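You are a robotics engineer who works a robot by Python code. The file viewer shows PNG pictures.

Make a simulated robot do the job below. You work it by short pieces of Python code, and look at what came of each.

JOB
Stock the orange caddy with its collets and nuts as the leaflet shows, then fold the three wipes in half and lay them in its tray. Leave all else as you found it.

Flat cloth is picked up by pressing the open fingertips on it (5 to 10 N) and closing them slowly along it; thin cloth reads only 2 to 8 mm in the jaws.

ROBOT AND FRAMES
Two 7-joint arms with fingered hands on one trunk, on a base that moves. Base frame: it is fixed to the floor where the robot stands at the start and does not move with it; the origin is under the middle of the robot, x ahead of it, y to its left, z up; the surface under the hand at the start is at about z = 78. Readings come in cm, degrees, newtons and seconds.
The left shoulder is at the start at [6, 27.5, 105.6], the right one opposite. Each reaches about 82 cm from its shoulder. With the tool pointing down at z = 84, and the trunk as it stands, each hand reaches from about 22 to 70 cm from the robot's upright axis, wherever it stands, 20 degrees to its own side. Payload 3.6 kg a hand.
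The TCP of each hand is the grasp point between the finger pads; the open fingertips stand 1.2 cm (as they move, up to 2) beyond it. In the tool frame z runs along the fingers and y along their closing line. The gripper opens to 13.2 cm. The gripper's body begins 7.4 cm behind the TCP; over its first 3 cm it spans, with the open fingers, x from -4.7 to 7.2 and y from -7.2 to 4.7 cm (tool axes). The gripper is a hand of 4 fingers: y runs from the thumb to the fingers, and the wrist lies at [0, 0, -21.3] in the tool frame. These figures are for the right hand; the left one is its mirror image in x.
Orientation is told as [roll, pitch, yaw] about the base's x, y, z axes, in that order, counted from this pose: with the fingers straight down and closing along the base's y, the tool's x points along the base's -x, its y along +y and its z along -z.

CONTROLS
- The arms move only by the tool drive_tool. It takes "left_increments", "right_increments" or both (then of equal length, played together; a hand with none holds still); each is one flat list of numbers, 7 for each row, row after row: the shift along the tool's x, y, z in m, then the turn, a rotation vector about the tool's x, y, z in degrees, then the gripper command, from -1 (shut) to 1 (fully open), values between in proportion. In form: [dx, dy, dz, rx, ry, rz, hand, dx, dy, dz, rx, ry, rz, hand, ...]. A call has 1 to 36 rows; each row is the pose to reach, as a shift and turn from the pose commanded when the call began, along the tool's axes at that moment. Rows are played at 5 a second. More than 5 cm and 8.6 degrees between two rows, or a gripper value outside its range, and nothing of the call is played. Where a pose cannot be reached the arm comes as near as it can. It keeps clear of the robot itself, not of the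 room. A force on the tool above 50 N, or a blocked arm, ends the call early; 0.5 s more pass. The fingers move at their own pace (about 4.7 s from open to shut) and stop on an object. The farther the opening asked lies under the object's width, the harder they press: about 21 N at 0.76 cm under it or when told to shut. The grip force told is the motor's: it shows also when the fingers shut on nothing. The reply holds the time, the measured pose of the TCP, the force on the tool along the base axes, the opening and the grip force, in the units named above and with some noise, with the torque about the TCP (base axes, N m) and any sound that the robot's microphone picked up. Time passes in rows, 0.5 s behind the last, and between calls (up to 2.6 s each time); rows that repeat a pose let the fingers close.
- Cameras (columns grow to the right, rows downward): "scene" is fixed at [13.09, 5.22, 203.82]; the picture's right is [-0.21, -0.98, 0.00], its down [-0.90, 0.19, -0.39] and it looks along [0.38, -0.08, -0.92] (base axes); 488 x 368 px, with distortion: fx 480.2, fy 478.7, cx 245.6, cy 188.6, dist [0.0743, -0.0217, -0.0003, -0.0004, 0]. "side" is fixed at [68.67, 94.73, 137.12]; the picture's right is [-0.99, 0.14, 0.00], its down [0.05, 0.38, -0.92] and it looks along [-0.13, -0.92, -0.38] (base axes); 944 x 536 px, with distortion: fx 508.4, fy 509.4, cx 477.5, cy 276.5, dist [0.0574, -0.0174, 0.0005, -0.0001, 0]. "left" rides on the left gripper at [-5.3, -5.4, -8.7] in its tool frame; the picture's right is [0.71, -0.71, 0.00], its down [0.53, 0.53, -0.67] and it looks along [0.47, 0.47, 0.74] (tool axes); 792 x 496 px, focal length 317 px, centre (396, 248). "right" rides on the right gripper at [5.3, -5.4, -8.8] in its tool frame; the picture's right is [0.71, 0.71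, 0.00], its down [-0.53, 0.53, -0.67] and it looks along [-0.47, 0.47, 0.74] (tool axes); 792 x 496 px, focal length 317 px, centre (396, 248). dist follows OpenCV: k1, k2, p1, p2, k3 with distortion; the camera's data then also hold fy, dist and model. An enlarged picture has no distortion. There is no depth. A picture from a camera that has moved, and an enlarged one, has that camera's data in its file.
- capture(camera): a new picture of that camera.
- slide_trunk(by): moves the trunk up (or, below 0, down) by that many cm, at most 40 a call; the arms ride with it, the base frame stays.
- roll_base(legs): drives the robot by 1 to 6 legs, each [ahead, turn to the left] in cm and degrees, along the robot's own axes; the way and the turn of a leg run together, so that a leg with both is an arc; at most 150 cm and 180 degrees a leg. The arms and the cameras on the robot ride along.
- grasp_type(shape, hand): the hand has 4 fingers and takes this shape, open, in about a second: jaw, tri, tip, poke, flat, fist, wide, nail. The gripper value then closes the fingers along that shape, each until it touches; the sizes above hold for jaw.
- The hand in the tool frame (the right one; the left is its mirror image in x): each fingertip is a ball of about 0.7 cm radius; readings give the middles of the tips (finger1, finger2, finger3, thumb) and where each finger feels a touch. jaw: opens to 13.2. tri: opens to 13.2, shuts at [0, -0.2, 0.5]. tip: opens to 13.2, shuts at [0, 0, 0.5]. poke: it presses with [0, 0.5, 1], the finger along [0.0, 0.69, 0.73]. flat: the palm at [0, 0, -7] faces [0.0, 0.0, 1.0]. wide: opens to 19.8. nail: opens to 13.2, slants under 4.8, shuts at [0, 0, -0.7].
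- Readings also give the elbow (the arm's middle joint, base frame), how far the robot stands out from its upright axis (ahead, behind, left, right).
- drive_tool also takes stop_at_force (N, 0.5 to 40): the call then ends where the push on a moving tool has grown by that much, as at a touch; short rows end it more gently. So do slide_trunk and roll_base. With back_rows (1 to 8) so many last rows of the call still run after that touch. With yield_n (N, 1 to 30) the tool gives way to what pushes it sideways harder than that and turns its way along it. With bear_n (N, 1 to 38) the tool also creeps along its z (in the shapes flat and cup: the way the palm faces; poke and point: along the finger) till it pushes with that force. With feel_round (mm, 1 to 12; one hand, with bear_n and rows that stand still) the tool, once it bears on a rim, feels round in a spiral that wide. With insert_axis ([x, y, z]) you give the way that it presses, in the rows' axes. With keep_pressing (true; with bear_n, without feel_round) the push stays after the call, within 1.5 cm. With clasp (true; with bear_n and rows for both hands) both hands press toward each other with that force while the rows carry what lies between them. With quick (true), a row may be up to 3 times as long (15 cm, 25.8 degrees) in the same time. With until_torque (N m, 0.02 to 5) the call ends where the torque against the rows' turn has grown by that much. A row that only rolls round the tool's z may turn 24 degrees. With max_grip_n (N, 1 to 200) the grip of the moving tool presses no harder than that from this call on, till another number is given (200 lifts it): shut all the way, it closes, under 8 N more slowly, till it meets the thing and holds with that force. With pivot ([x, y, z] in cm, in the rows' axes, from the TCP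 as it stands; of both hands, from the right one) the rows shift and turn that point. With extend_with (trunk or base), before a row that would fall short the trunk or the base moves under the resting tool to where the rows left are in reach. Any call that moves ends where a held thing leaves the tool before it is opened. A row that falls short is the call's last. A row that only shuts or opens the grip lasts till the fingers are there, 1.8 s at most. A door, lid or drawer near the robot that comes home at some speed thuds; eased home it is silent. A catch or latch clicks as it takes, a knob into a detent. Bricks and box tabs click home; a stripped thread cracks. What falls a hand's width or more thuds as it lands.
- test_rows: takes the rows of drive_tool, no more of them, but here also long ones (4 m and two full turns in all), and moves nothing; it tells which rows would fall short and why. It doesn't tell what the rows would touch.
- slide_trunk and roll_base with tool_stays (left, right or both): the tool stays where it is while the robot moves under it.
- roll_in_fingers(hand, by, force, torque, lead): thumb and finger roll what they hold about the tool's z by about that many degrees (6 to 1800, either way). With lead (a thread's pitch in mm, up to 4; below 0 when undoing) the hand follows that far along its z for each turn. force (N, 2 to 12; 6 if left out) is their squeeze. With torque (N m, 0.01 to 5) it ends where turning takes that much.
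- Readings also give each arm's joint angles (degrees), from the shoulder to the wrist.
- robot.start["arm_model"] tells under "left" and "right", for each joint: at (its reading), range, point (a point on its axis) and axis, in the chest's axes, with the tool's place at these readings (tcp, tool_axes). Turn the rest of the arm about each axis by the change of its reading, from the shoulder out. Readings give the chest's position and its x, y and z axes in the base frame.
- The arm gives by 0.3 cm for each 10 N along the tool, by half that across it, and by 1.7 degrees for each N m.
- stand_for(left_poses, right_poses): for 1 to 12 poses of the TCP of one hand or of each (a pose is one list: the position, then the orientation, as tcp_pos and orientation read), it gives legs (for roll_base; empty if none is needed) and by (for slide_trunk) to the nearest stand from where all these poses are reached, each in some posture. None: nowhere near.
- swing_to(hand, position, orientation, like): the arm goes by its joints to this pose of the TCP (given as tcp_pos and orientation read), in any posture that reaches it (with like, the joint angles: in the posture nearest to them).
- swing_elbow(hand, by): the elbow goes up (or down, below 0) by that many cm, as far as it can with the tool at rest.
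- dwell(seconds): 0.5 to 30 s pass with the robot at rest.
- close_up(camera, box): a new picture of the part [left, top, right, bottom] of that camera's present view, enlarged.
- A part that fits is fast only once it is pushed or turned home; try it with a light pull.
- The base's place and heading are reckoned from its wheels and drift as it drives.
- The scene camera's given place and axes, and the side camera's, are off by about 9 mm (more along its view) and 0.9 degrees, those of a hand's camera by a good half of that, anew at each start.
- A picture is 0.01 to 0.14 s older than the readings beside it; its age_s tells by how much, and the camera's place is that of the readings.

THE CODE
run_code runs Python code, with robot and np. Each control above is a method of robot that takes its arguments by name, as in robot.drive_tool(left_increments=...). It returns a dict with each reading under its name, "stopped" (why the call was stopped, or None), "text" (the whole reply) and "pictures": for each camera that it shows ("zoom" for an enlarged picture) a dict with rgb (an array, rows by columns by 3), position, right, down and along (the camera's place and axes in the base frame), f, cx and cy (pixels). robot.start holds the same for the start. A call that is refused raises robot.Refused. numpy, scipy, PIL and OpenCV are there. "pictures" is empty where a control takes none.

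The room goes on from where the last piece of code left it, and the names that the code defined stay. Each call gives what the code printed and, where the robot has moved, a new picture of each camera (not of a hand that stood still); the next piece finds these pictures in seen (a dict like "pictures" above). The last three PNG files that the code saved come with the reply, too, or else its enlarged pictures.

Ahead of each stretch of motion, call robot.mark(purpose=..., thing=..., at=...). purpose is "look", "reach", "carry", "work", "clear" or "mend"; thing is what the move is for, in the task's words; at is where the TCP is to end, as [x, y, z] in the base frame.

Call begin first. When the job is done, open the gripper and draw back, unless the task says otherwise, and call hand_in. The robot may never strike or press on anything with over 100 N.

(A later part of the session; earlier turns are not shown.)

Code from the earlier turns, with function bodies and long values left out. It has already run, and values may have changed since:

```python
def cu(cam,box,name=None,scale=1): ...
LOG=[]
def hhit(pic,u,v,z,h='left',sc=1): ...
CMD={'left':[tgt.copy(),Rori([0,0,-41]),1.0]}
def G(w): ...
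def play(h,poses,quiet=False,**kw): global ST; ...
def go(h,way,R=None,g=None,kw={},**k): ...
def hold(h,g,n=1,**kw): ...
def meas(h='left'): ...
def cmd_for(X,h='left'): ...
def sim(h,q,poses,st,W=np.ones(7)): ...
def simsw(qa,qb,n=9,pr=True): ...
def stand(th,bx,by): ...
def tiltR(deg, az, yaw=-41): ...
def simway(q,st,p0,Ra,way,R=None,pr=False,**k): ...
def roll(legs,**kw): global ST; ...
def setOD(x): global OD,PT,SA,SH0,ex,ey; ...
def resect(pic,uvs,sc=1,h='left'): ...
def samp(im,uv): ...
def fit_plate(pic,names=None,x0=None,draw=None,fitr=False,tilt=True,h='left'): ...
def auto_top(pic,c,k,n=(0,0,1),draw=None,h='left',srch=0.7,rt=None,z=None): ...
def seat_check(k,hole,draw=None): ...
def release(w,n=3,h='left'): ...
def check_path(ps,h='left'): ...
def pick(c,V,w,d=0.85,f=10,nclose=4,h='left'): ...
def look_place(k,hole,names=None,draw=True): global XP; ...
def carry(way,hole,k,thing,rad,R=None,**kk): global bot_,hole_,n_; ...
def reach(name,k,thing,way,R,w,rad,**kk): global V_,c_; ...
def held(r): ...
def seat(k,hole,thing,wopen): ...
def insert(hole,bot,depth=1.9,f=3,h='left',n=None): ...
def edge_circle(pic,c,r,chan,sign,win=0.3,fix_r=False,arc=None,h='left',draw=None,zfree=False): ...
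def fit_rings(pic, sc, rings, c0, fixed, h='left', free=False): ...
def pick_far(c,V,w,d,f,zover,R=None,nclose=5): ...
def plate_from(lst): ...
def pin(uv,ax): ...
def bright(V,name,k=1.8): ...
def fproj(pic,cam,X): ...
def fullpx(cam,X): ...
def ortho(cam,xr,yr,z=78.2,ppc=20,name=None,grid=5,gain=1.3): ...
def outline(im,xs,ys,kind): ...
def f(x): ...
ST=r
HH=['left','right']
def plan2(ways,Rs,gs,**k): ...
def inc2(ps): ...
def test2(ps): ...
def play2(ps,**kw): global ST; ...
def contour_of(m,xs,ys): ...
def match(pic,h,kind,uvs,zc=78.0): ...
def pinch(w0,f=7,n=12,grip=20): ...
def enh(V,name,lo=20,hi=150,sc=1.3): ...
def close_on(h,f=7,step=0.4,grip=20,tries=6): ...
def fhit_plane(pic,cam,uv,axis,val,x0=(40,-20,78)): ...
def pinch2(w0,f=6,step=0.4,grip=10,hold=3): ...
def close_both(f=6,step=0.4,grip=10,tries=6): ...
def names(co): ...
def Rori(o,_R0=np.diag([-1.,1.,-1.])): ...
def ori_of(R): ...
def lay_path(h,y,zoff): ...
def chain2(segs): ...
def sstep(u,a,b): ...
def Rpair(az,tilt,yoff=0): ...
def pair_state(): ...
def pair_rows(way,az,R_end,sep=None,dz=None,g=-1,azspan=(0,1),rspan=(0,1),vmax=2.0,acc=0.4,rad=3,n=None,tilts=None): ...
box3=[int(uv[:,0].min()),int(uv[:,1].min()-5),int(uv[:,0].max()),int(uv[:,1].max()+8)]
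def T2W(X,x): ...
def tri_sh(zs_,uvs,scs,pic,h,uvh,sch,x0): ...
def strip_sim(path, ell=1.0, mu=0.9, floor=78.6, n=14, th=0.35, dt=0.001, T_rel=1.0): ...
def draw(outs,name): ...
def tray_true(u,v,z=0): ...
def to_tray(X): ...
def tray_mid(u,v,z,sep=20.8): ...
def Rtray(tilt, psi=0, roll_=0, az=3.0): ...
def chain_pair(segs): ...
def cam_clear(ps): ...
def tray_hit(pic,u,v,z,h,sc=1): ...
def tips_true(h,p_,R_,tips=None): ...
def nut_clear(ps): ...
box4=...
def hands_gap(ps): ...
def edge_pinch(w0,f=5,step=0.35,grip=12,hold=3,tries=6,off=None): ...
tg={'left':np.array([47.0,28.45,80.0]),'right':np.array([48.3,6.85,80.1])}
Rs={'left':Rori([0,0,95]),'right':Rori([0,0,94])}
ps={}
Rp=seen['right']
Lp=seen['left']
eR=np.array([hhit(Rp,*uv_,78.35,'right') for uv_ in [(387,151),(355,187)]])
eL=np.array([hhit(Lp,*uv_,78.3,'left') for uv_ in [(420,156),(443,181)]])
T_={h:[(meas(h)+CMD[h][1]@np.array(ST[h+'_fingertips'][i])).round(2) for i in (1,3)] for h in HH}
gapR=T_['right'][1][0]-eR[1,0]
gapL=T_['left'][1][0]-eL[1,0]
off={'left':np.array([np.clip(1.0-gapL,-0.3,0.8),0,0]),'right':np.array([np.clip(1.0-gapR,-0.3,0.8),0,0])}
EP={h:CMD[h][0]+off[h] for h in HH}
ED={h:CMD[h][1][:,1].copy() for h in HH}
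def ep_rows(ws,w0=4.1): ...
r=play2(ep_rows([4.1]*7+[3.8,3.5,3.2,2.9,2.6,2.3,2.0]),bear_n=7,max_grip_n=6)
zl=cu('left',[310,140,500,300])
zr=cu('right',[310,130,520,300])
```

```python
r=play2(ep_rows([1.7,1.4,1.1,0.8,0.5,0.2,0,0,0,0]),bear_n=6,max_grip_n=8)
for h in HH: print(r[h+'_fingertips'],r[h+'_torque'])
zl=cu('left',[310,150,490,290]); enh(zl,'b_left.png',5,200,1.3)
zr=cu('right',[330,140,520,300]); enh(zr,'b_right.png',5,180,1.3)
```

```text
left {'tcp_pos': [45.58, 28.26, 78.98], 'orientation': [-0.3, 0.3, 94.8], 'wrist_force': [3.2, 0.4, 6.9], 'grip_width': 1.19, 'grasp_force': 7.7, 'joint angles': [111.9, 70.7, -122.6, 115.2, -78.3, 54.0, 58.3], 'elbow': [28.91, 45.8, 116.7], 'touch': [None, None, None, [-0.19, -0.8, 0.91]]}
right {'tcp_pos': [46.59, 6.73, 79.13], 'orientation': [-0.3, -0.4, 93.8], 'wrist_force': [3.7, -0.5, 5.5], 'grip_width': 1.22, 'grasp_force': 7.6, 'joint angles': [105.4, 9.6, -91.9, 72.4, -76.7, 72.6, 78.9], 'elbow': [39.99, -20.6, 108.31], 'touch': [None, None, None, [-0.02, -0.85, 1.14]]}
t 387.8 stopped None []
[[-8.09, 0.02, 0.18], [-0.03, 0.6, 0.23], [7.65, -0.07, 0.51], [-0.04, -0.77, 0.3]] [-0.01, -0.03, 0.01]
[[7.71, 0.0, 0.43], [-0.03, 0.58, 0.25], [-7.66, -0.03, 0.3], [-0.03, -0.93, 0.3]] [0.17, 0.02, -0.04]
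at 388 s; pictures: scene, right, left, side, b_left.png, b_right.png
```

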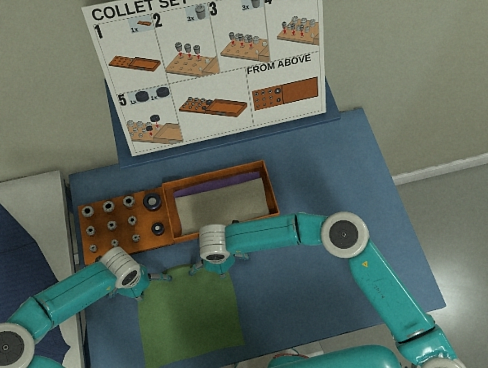

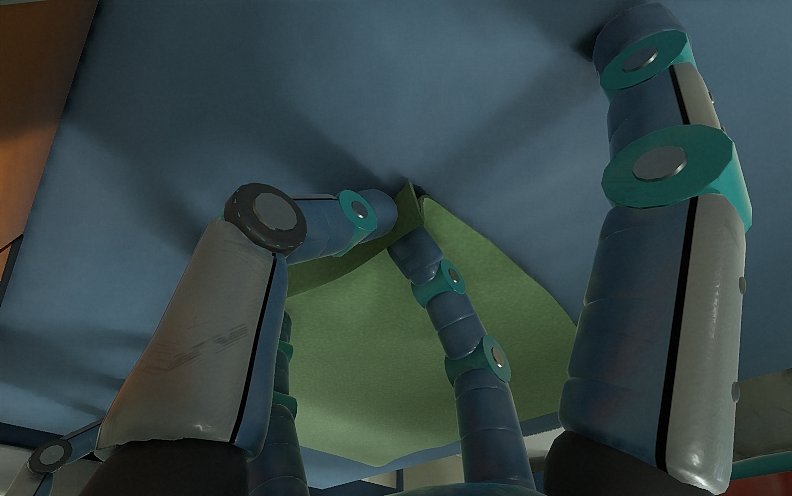

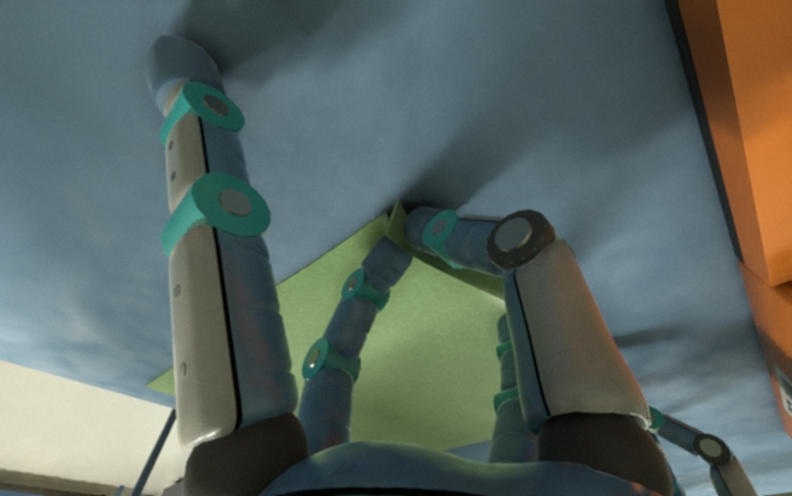

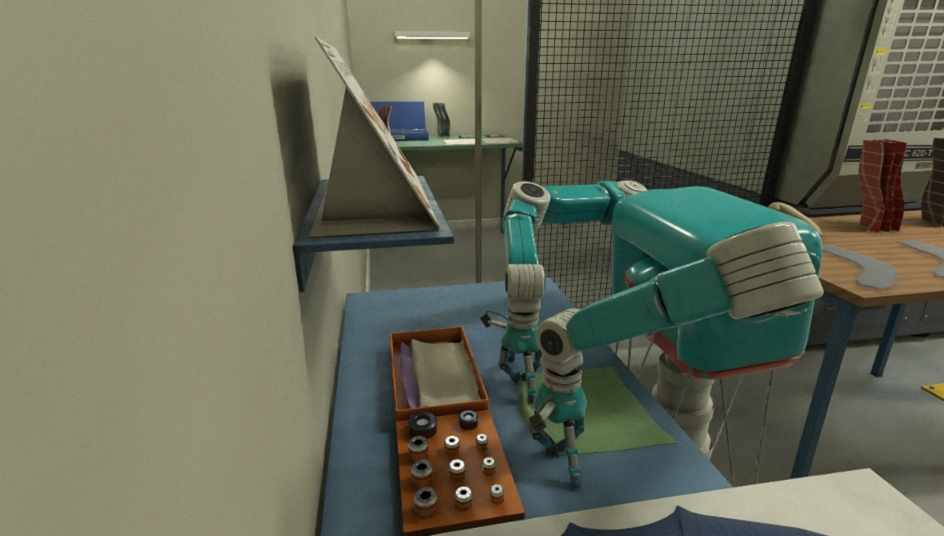

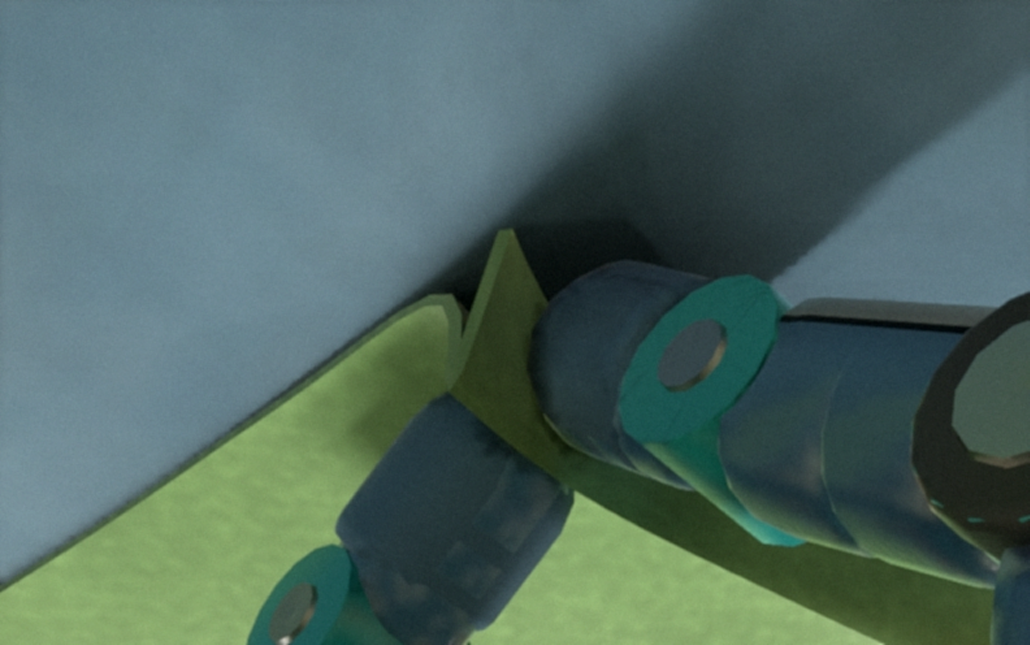

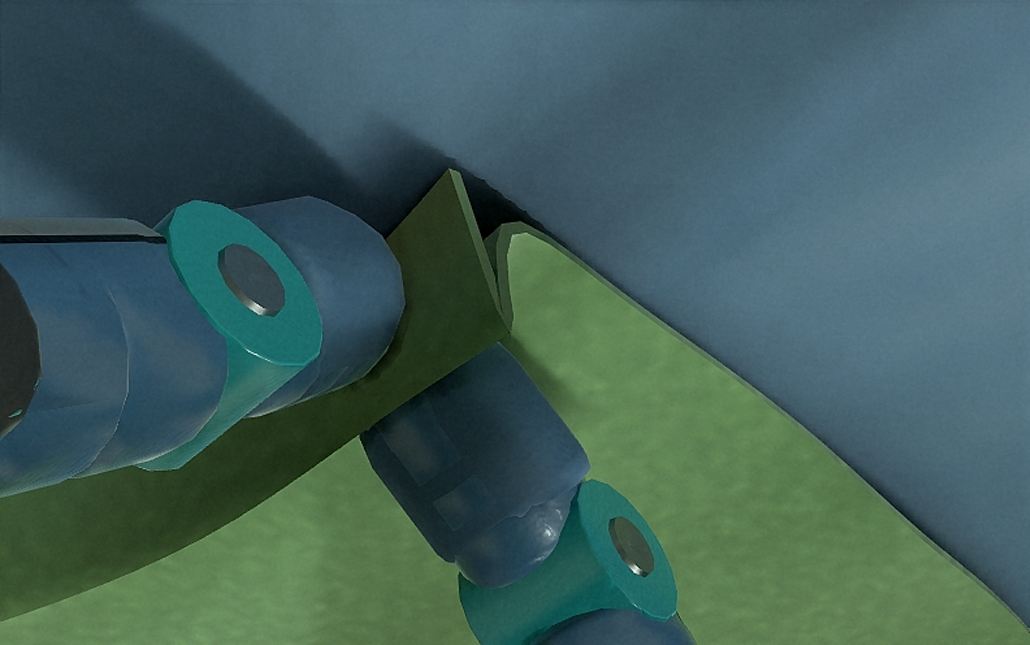

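```python
VM=0.2; SEP=21.45
m0=pair_state()[0]; print(pair_state())
mT,azT=tray_mid(-5.4,VM,106.4,SEP)
way=[m0+[0,0,9],np.array([47.5,11.5,99.0]),np.array([50.0,6.0,106.4]),mT]
RA={h:Rtray(45) for h in HH}
ps=pair_rows(way,azT,RA,sep=SEP,dz=0.0,vmax=1.7,acc=0.22,rad=3.0,rspan=(0.12,0.8),azspan=(0.3,1))
print(len(ps['left']),cam_clear(ps),[(p_[0][[0,2]].round(1).tolist()) for p_ in ps['right'][-12:]])
if test2(ps) and min(cam_clear(ps))>1.5:
    robot.mark(purpose='carry',thing='green wipe',at=[float(v) for v in ps['left'][-1][0]])
    r=play2(ps,max_grip_n=12)
    zs=cu('side',box3); enh(zs,'b_side.png',10,190,1.5)
```

```text
(array([46.09, 17.5 , 79.06]), np.float64(2.6858496654065065), np.float64(21.553677180472015), np.float64(-0.14999999999999147))
32 [1.7, 2.2] [[49.6, 104.2], [50.3, 105.4], [51.5, 106.1], [53.0, 106.4], [54.5, 106.4], [55.8, 106.4], [56.9, 106.4], [57.8, 106.4], [58.5, 106.4], [59.0, 106.4], [59.3, 106.4], [59.4, 106.4]]
  predicted: shelf 13.0 wall 33.1 q2max 79.0 q4min 108.0 end [ 137.   58. -110.  108.  -96.   61.   82.] [ 28.  37. 127.] rows 32
  predicted: shelf 13.6 wall 34.0 q2max 44.0 q4min 71.0 end [ 128.   44.  -93.   98. -100.   72.   84.] [ 35. -35. 124.] rows 32
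['every row is in reach']
left {'tcp_pos': [58.56, 14.33, 106.07], 'orientation': [-44.9, 0.1, 92.7], 'wrist_force': [-0.9, 0.3, 0.1], 'grip_width': 0.92, 'grasp_force': 11.8, 'joint angles': [136.9, 58.8, -109.1, 109.2, -96.6, 60.9, 82.5], 'elbow': [27.79, 37.29, 127.1], 'touch': None}
right {'tcp_pos': [59.07, -7.36, 106.06], 'orientation': [-45.2, 0.0, 93.0], 'wrist_force': [-0.3, -0.3, 0.5], 'grip_width': 0.92, 'grasp_force': 12.1, 'joint angles': [127.3, 44.5, -92.0, 99.9, -100.8, 72.4, 85.3], 'elbow': [35.2, -35.61, 124.1], 'touch': None}
t 394.5 stopped None []
at 395 s; pictures: scene, right, left, side, b_side.png
```

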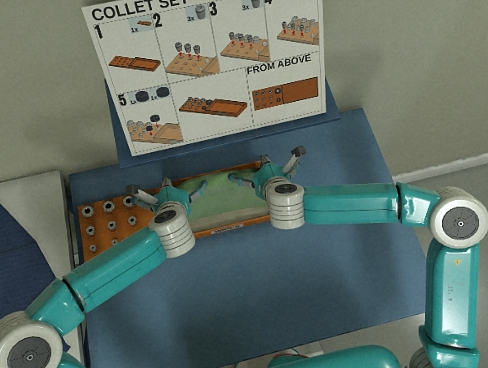

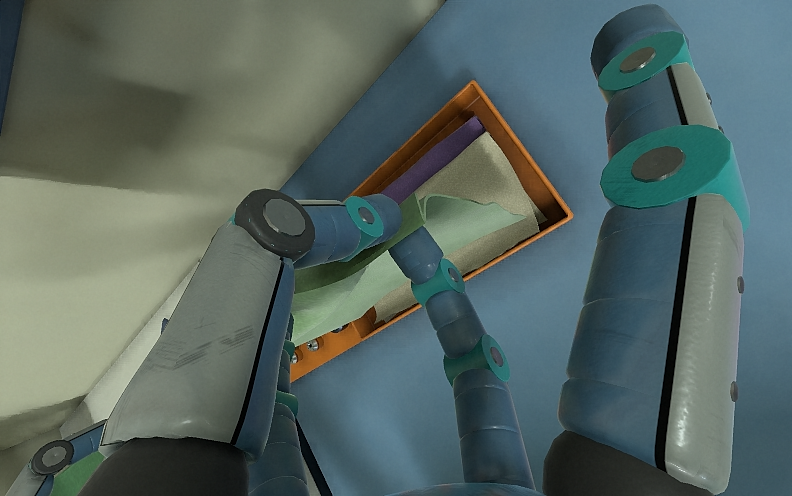

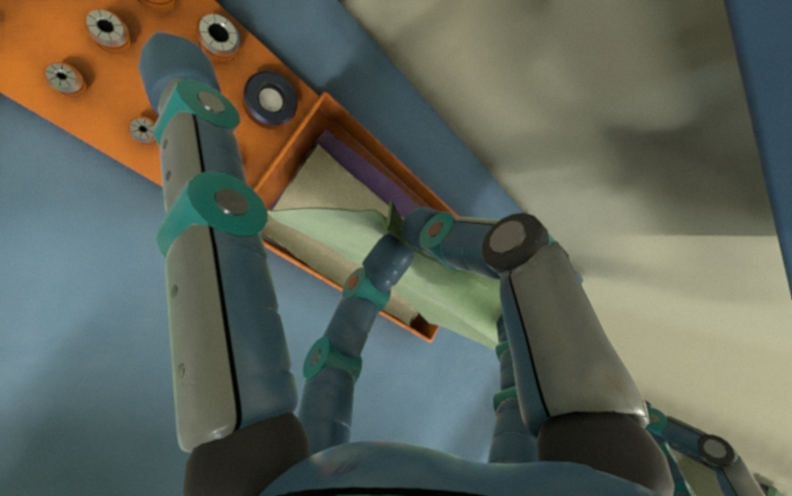

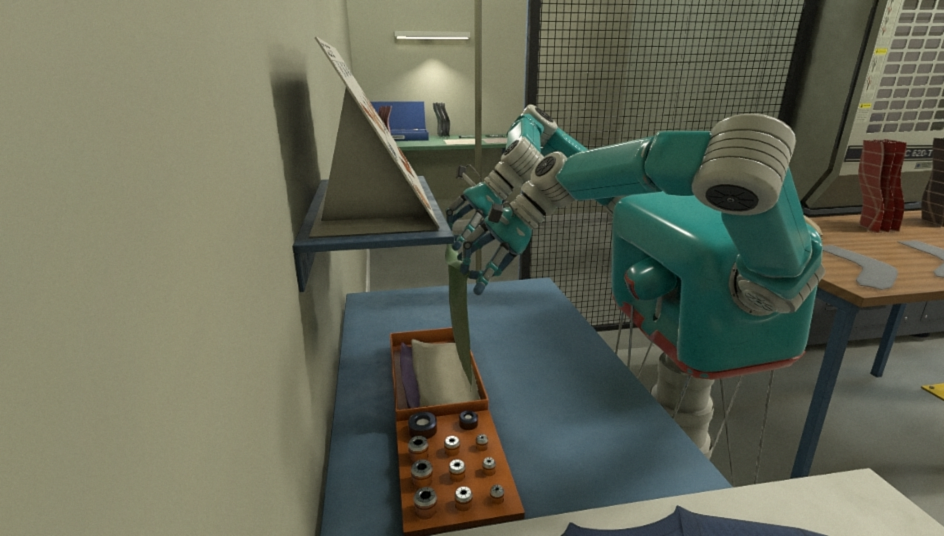

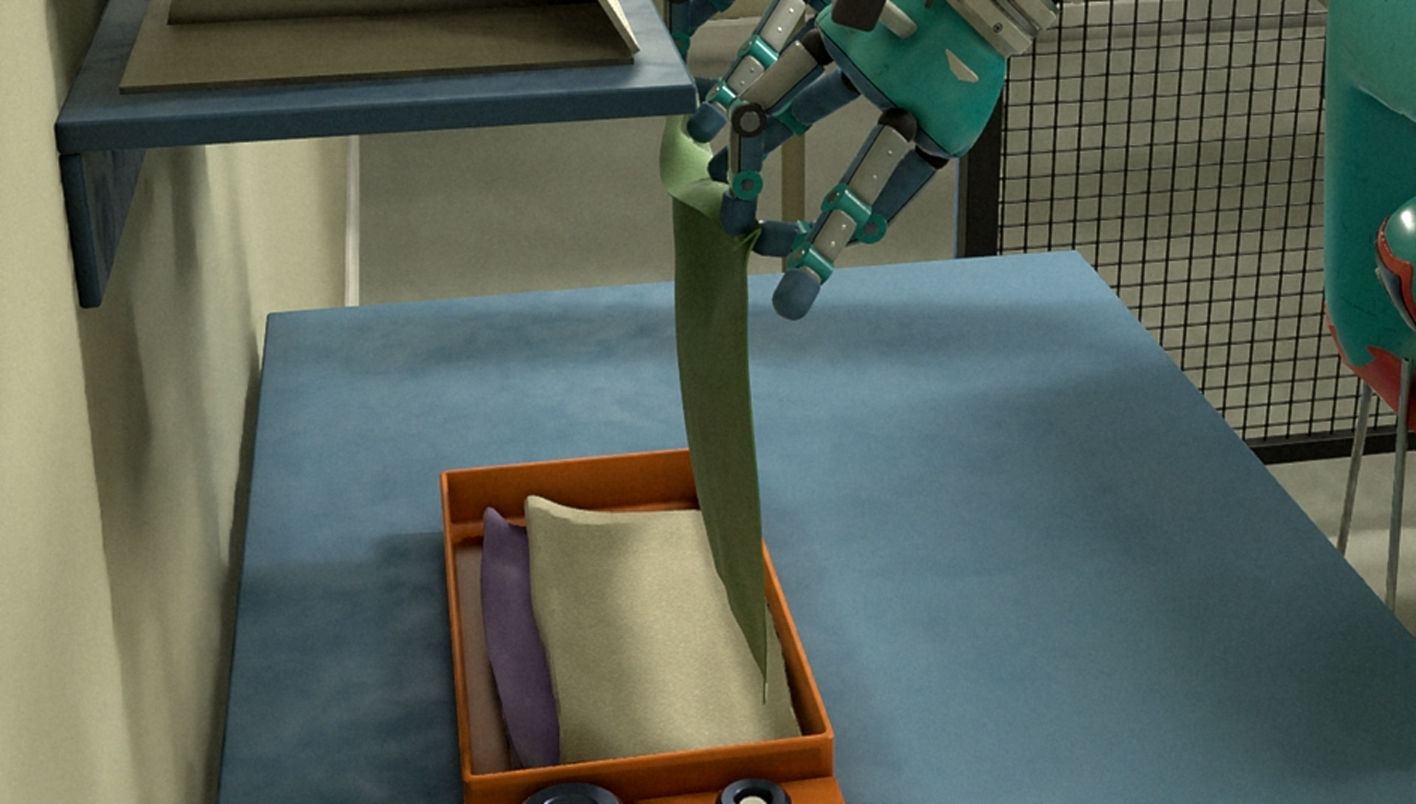

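```python
Rp=robot.capture(camera='right')['pictures']['right']; Lp=robot.capture(camera='left')['pictures']['left']
zs=cu('side',box3); enh(zs,'b_side.png',10,190,1.5); enh(Rp,'b_right.png',5,190,1.5); enh(Lp,'b_left.png',5,220,1.5)
```

```text
at 395 s; pictures: b_side.png, b_right.png, b_left.png
```

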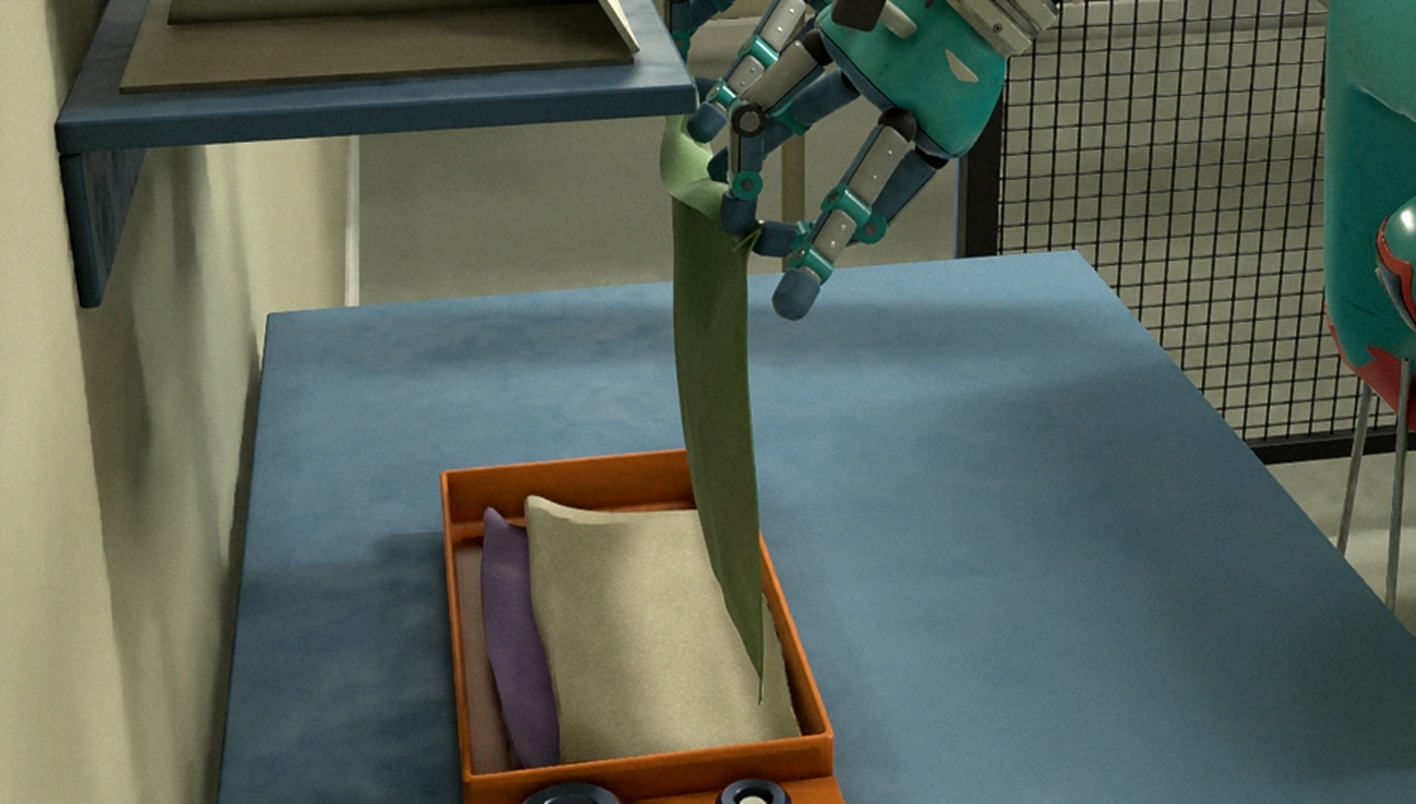

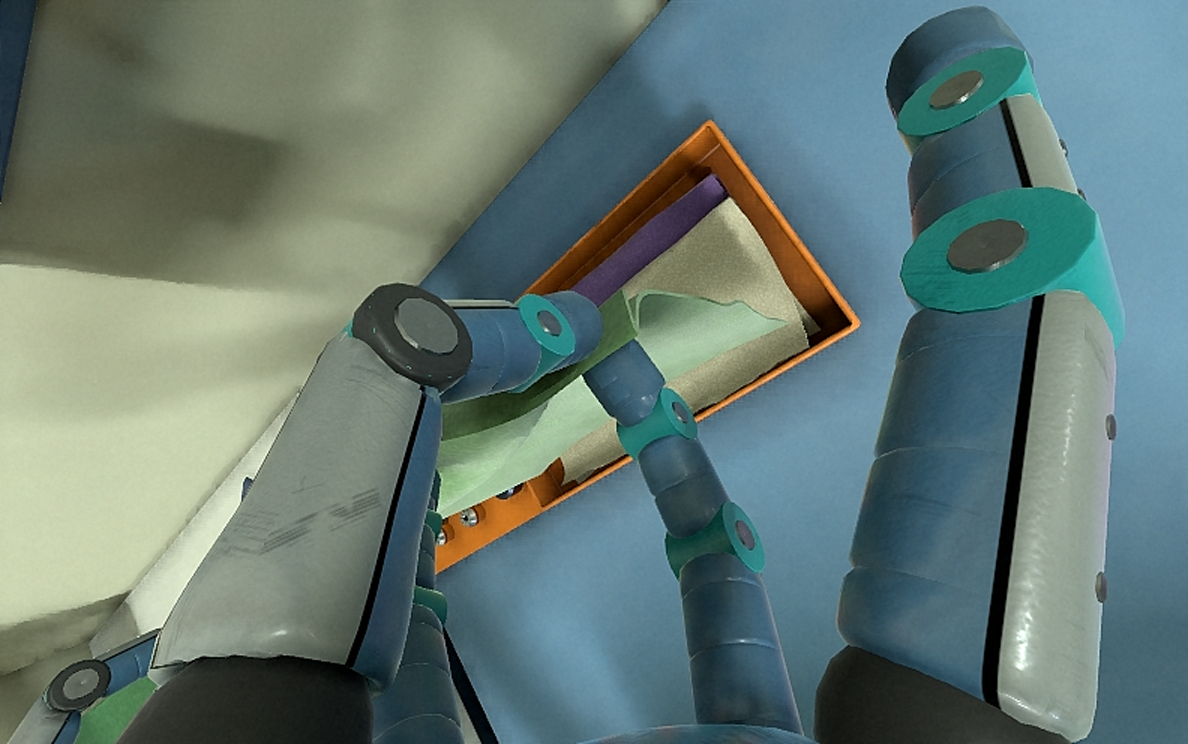

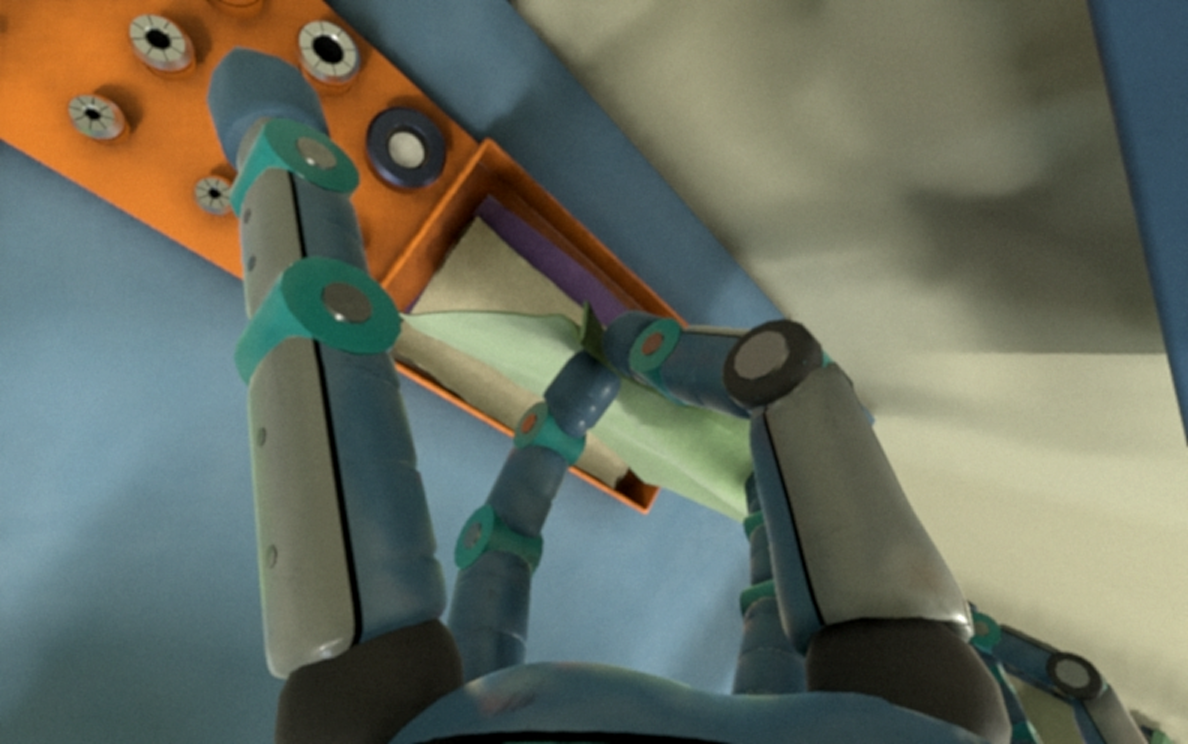

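```python
X_,res_=tri_sh(zs,(760,704),1.5,Lp,'left',(400,316),1.5,(58,15,83)); print(to_tray(X_).round(2),res_)
for z_ in (82.5,83.0,83.5): print(tray_hit(Rp,787,323,z_,'right',1.5))
for uv_ in [(690,455),(715,575),(735,625)]: print(to_tray(fhit_plane(zs,'side',np.array(uv_)/1.5,2,83.0,x0=(60,0,83))).round(2))
# heights of the pile
for nm,a_ in [('beige fold R',((530,497),Rp,'right',(730,198))),('beige fold L',((560,760),Lp,'left',(480,217))),('purple fold R',((490,508),Rp,'right',(712,175)))]:
    X_,res_=tri_sh(zs,a_[0],1.5,a_[1],a_[2],a_[3],1.5,(68,0,80)); print(nm,to_tray(X_).round(2),res_)
```

```text
[[-5.39 12.82 82.87]] [ 0.4  0.1  0.1 -0.1]
[ -5.76 -11.35  82.5 ]
[ -5.79 -11.41  83.  ]
[ -5.82 -11.47  83.5 ]
[[ -5.72 -11.93  83.  ]]
[[-5.03  1.33 83.  ]]
[[-5.25  6.16 83.  ]]
beige fold R [[  3.75 -12.77  80.92]] [-1.1 -0.3  0.2  0.4]
beige fold L [[ 4.07 11.97 80.54]] [-0.4 -0.2 -0.2  0.1]
purple fold R [[  6.08 -12.65  80.55]] [-1.2 -0.4  0.2  0.4]
at 395 s; pictures: none, as the robot has not moved
```

```python
VM=-0.45; SEP=21.7
wy=[tray_mid(u_,VM,z_,SEP)[0] for u_,z_ in [(-5.1,103.7),(-4.2,102.4),(6.4,91.4)]]
ps=pair_rows(wy,azT,RA,sep=SEP,dz=0.0,vmax=1.1,acc=0.3,rad=0.7)
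print(len(ps['left']),cam_clear(ps))
if test2(ps) and min(cam_clear(ps))>1.4:
    robot.mark(purpose='work',thing='green wipe',at=[float(v) for v in ps['left'][-1][0]])
    r=play2(ps)
    zs=cu('side',box4); enh(zs,'b_side.png',10,190,1.5)
    im,xs,ys=ortho('scene',(52,76),(-15,21),z=80,ppc=28,name='b_top.png',gain=1.4)
```

```text
22 [1.7, 2.3]
  predicted: shelf 5.6 wall 23.7 q2max 58.0 q4min 85.0 end [ 116.   43. -114.   85. -110.   46.   84.] [ 37.  32. 118.] rows 22
  predicted: shelf 5.8 wall 24.2 q2max 44.0 q4min 76.0 end [ 110.   32. -100.   76. -113.   56.   80.] [ 41. -31. 114.] rows 22
['every row is in reach']
left {'tcp_pos': [70.42, 14.39, 91.13], 'orientation': [-45.0, -0.1, 92.6], 'wrist_force': [-0.8, 0.0, 0.3], 'grip_width': 0.92, 'grasp_force': 11.6, 'joint angles': [115.9, 43.2, -113.9, 86.6, -111.1, 46.2, 84.8], 'elbow': [36.51, 32.52, 117.78], 'touch': None}
right {'tcp_pos': [70.97, -7.49, 90.99], 'orientation': [-45.1, -0.3, 93.0], 'wrist_force': [-0.4, -0.7, 0.9], 'grip_width': 0.92, 'grasp_force': 12.0, 'joint angles': [109.8, 32.2, -100.3, 77.4, -113.7, 55.7, 81.5], 'elbow': [40.61, -31.71, 114.0], 'touch': None}
t 399.7 stopped None []
at 400 s; pictures: scene, right, left, side, b_side.png, b_top.png
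```

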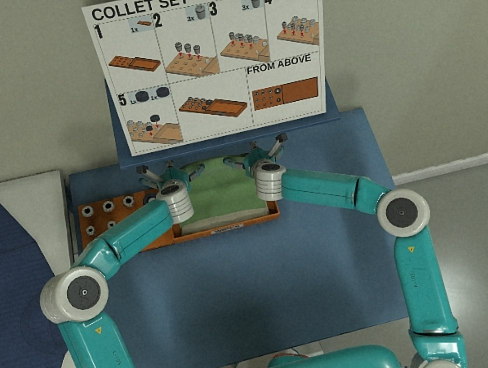

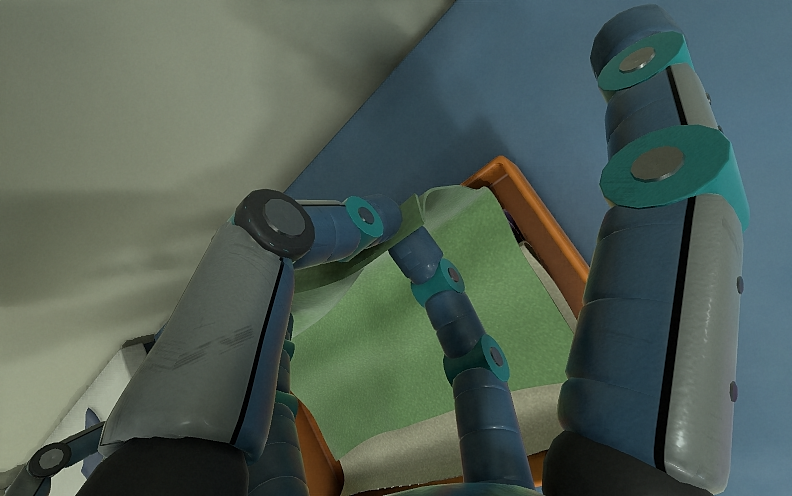

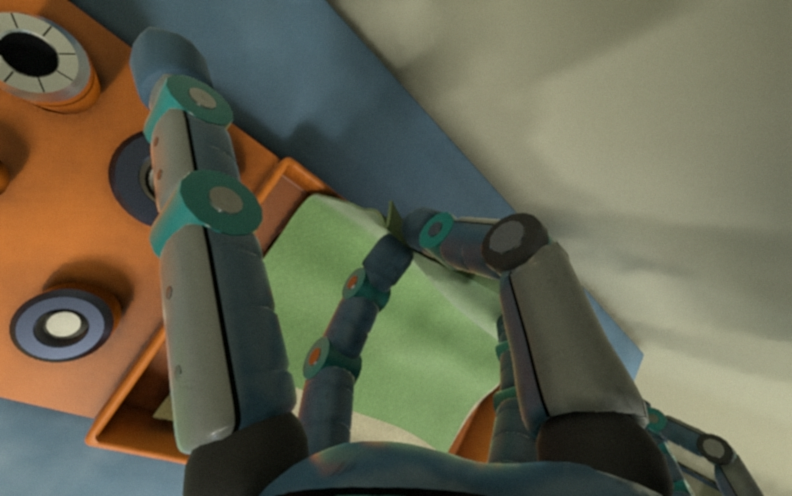

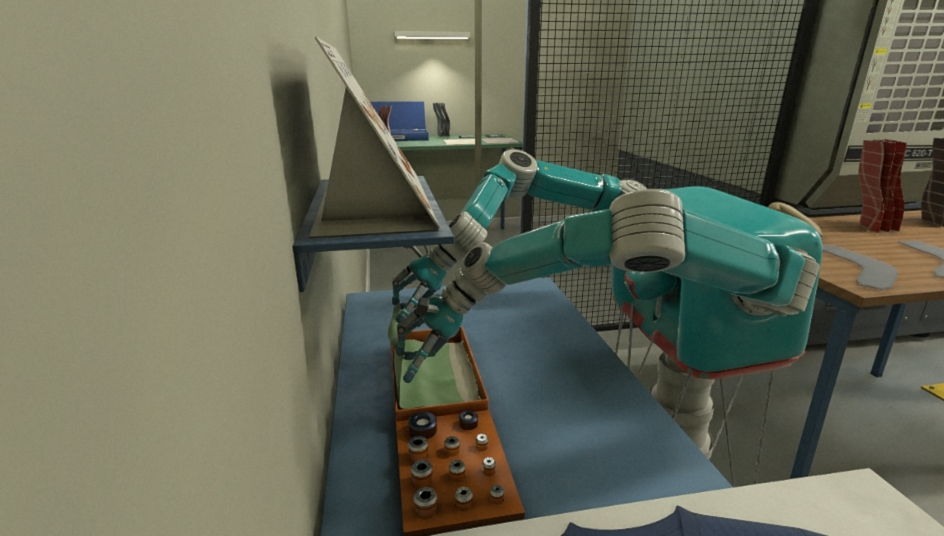

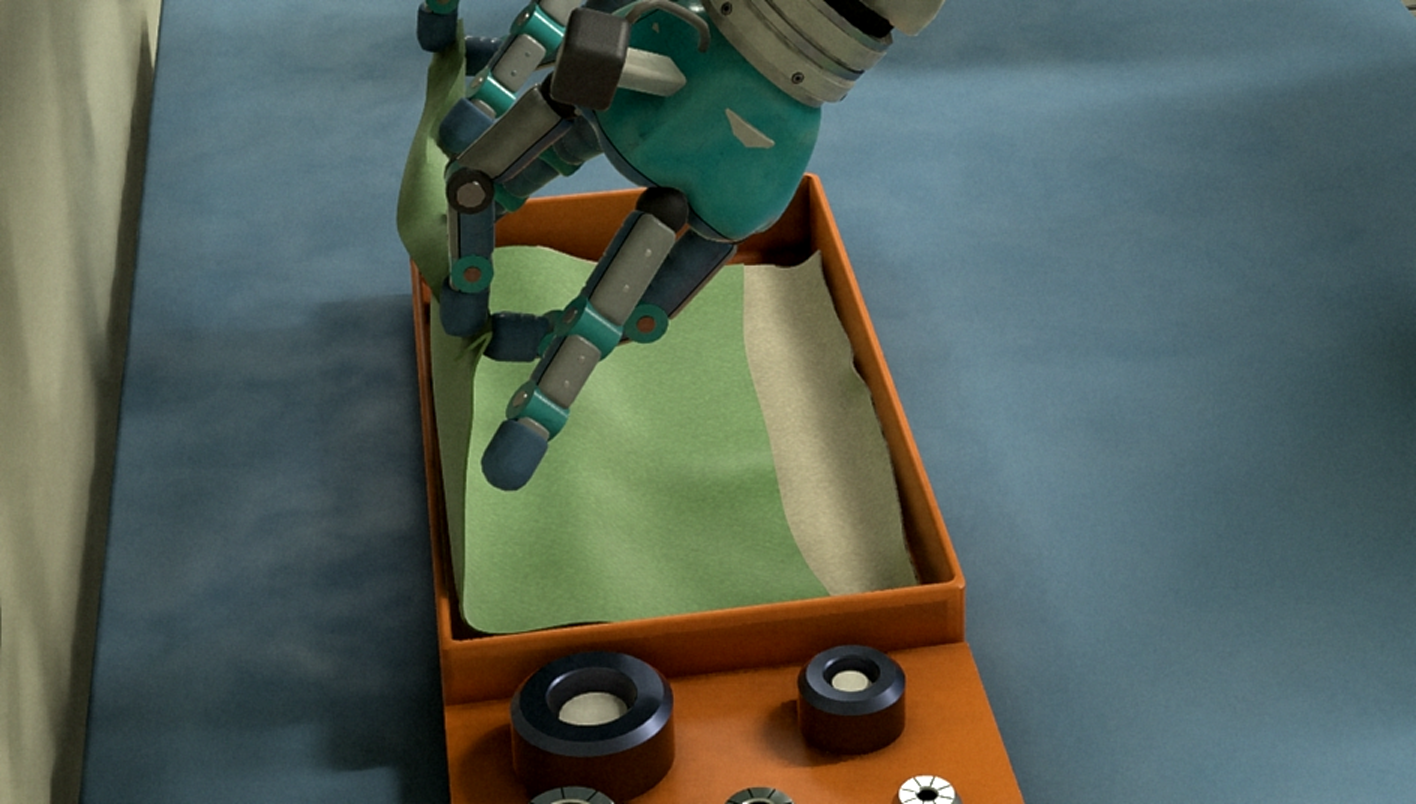

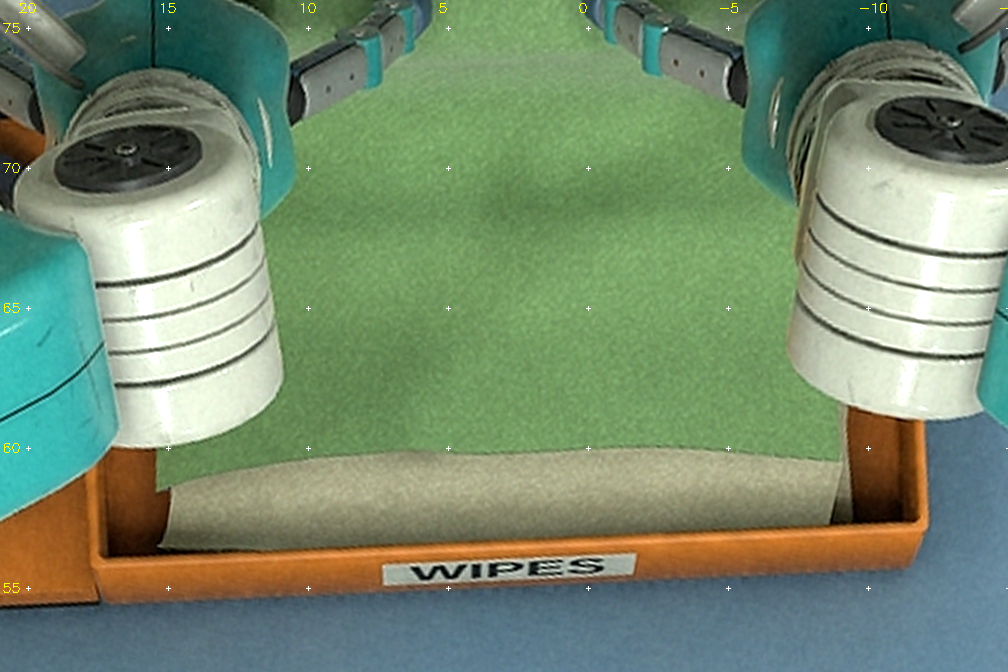

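```python
RB={'left':Rtray(15,4),'right':Rtray(15,4)}
wy3=[tray_mid(u_,VM,z_,SEP)[0] for u_,z_ in [(4.9,90.0),(2.2,87.1),(0.0,84.6),(-0.95,83.4)]]
ps=pair_rows(wy3,azT,RB,dz=-0.1,vmax=0.9,acc=0.25,rad=0.6,rspan=(0.15,0.95))
nc=nut_clear(ps); print(nc,tips_true('left',*ps['left'][-1][:2]).round(2).tolist())
if test2(ps) and nc.min()>0.4 and min(check_path(ps[h],h)[0] for h in HH)>2:
    robot.mark(purpose='work',thing='green wipe',at=[float(v) for v in ps['left'][-1][0]])
    r=play2(ps,stop_at_force=6)
    zs=cu('side',box4); enh(zs,'b_side.png',10,190,1.5)
```

```text
[1.7 1.3] [[62.94, 21.86, 83.07], [62.26, 13.44, 82.69], [62.71, 5.84, 82.39], [63.31, 13.48, 82.85]]
  predicted: shelf 4.7 wall 21.5 q2max 43.0 q4min 78.0 end [ 108.   41. -108.   79.  -78.   58.   54.] [ 38.  32. 114.] rows 16
  predicted: shelf 5.0 wall 22.2 q2max 32.0 q4min 68.0 end [103.  29. -94.  68. -86.  68.  64.] [ 41. -31. 110.] rows 16
['every row is in reach']
  predicted: shelf 4.7 wall 21.5 q2max 43.0 q4min 78.0 end [ 108.   41. -108.   79.  -78.   58.   54.] [ 38.  32. 114.] rows 16
  predicted: shelf 5.0 wall 22.2 q2max 32.0 q4min 68.0 end [103.  29. -94.  68. -86.  68.  64.] [ 41. -31. 110.] rows 16
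left {'tcp_pos': [63.08, 13.95, 83.1], 'orientation': [-15.0, -1.0, 89.0], 'wrist_force': [-0.2, 0.1, 0.2], 'grip_width': 0.9, 'grasp_force': 12.1, 'joint angles': [108.8, 41.1, -108.4, 79.8, -78.2, 57.8, 54.8], 'elbow': [37.9, 32.41, 114.2], 'touch': None}
right {'tcp_pos': [63.65, -7.8, 83.17], 'orientation': [-15.0, -1.5, 89.2], 'wrist_force': [0.1, -0.6, 0.3], 'grip_width': 0.92, 'grasp_force': 12.3, 'joint angles': [102.6, 29.3, -93.5, 70.0, -86.7, 67.9, 65.0], 'elbow': [41.41, -31.2, 110.0], 'touch': None}
t 405.2 stopped None []
at 405 s; pictures: scene, right, left, side, b_side.png
```

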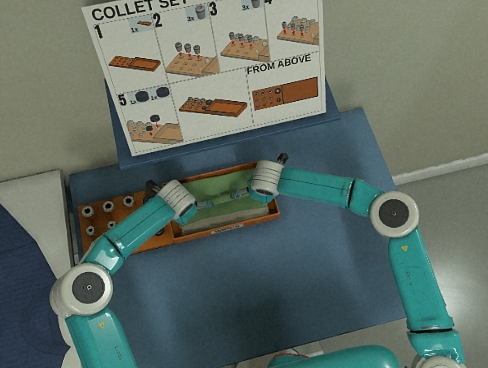

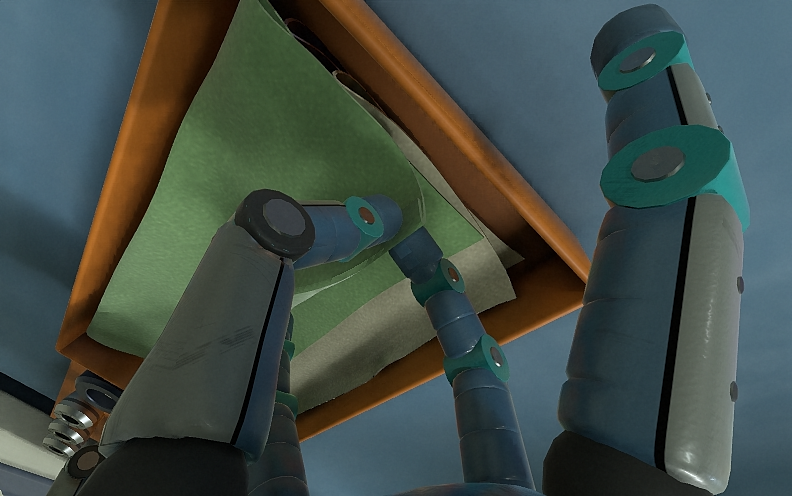

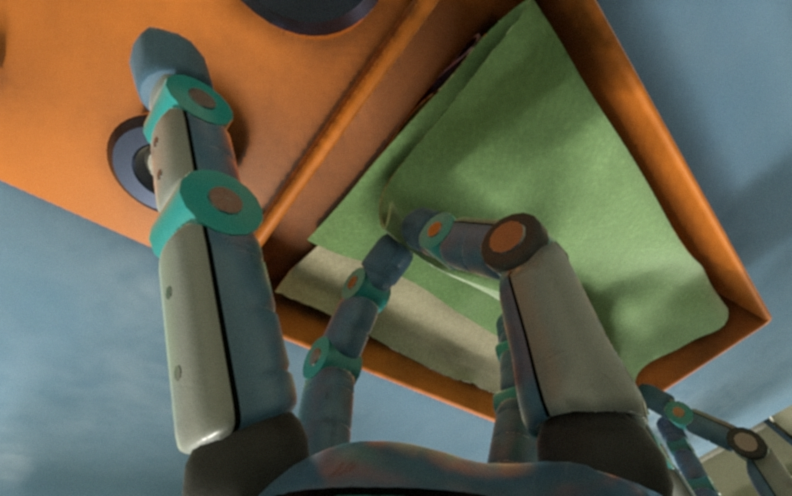

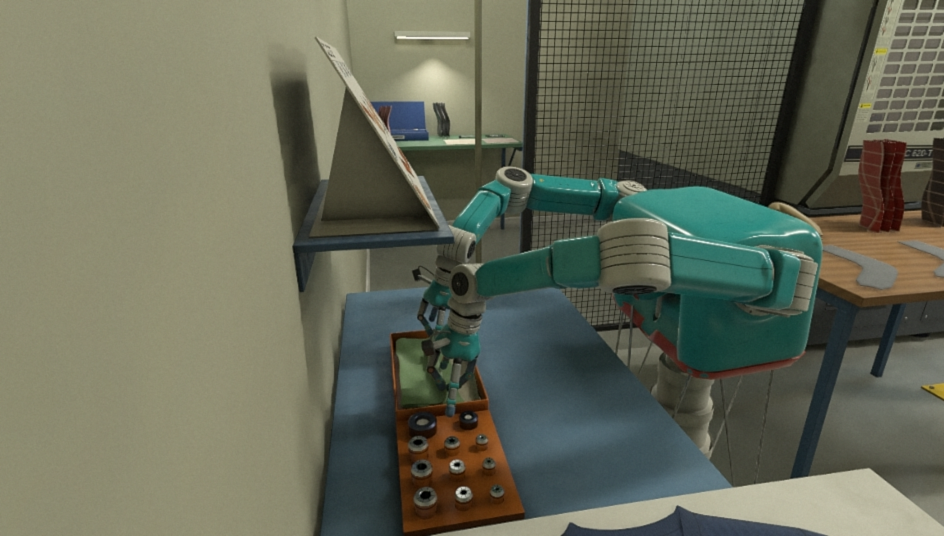

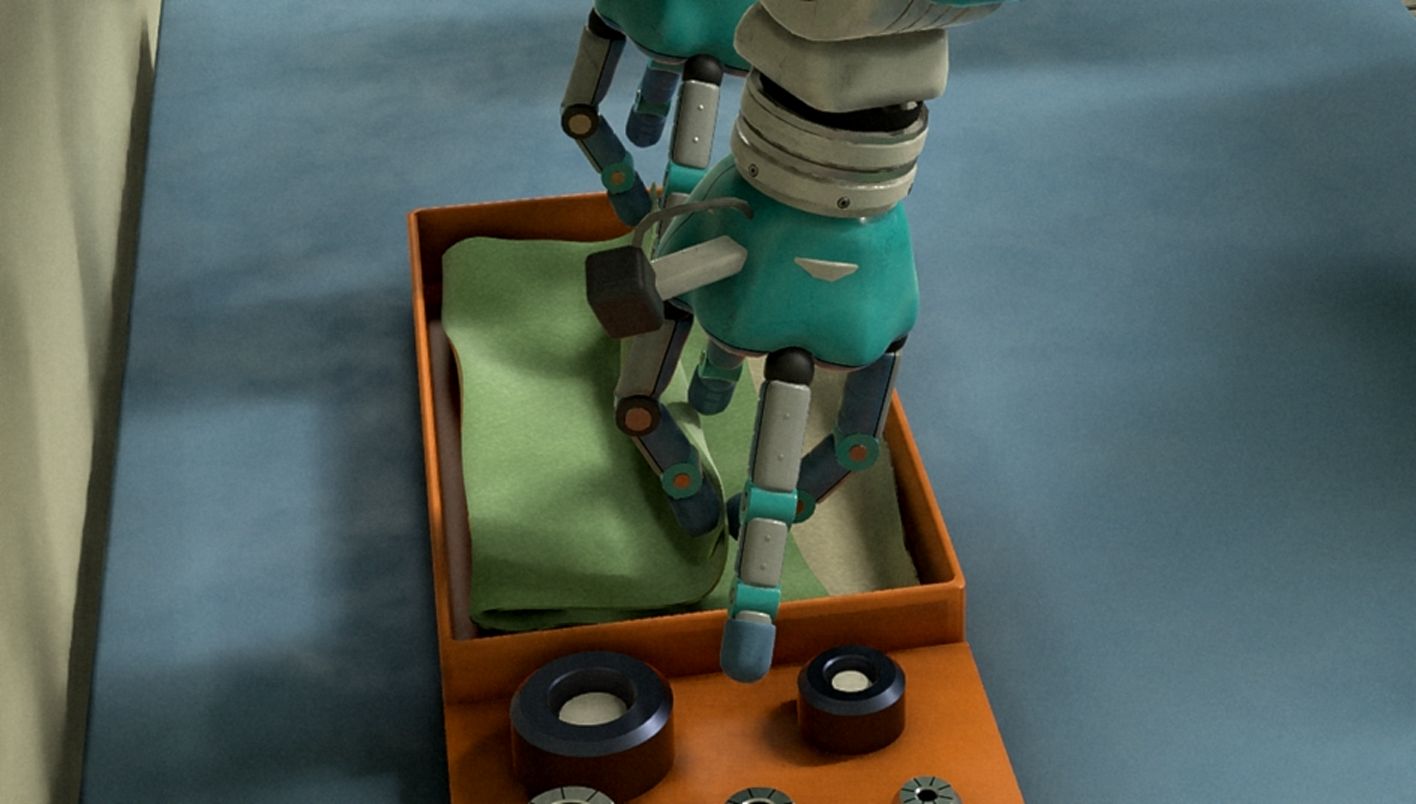

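```python
offs=[(-0.25,0,0),(-0.6,0,0),(-0.95,0,0),(-1.3,0,0.05),(-1.7,0,0.15),(-2.2,0,0.45),(-2.7,0,1.0),(-3.2,0,1.8),(-3.6,0,2.6),(-3.8,0,3.0)]
ps={h:[(CMD[h][0]+o_,CMD[h][1],-1 if k<1 else G(2.4)) for k,o_ in enumerate(offs)] for h in HH}
cl=[check_path(ps[h],h) for h in HH]
if min(c_[0] for c_ in cl)>2:
    robot.mark(purpose='clear',thing='green wipe',at=[float(v) for v in ps['left'][-1][0]])
    r=play2(ps)
    zs=cu('side',box4); enh(zs,'b_side.png',10,190,1.5)
    im,xs,ys=ortho('scene',(52,76),(-15,21),z=80.3,ppc=28,name='b_top.png',gain=1.4)
```

```text
predicted: shelf 5.4 wall 21.9 q2max 46.0 q4min 79.0 end [ 114.   46. -109.   90.  -79.   59.   60.] [ 36.  34. 117.] rows 10
  predicted: shelf 5.9 wall 22.5 q2max 34.0 q4min 69.0 end [107.  34. -93.  81. -86.  70.  72.] [ 41. -33. 113.] rows 10
left {'tcp_pos': [59.28, 14.02, 86.03], 'orientation': [-15.0, -0.9, 89.1], 'wrist_force': [-0.3, 0.3, 0.3], 'grip_width': 2.37, 'grasp_force': 0.0, 'joint angles': [114.5, 46.3, -109.7, 91.4, -78.4, 58.3, 60.9], 'elbow': [36.11, 34.2, 117.5], 'touch': None}
right {'tcp_pos': [59.8, -7.82, 86.03], 'orientation': [-15.0, -1.5, 89.2], 'wrist_force': [0.3, -0.8, -0.1], 'grip_width': 2.38, 'grasp_force': 0.1, 'joint angles': [107.4, 34.3, -94.5, 82.2, -85.4, 68.7, 72.5], 'elbow': [40.7, -33.09, 113.2], 'touch': None}
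t 407.8 stopped None []
at 408 s; pictures: scene, right, left, side, b_side.png, b_top.png
```

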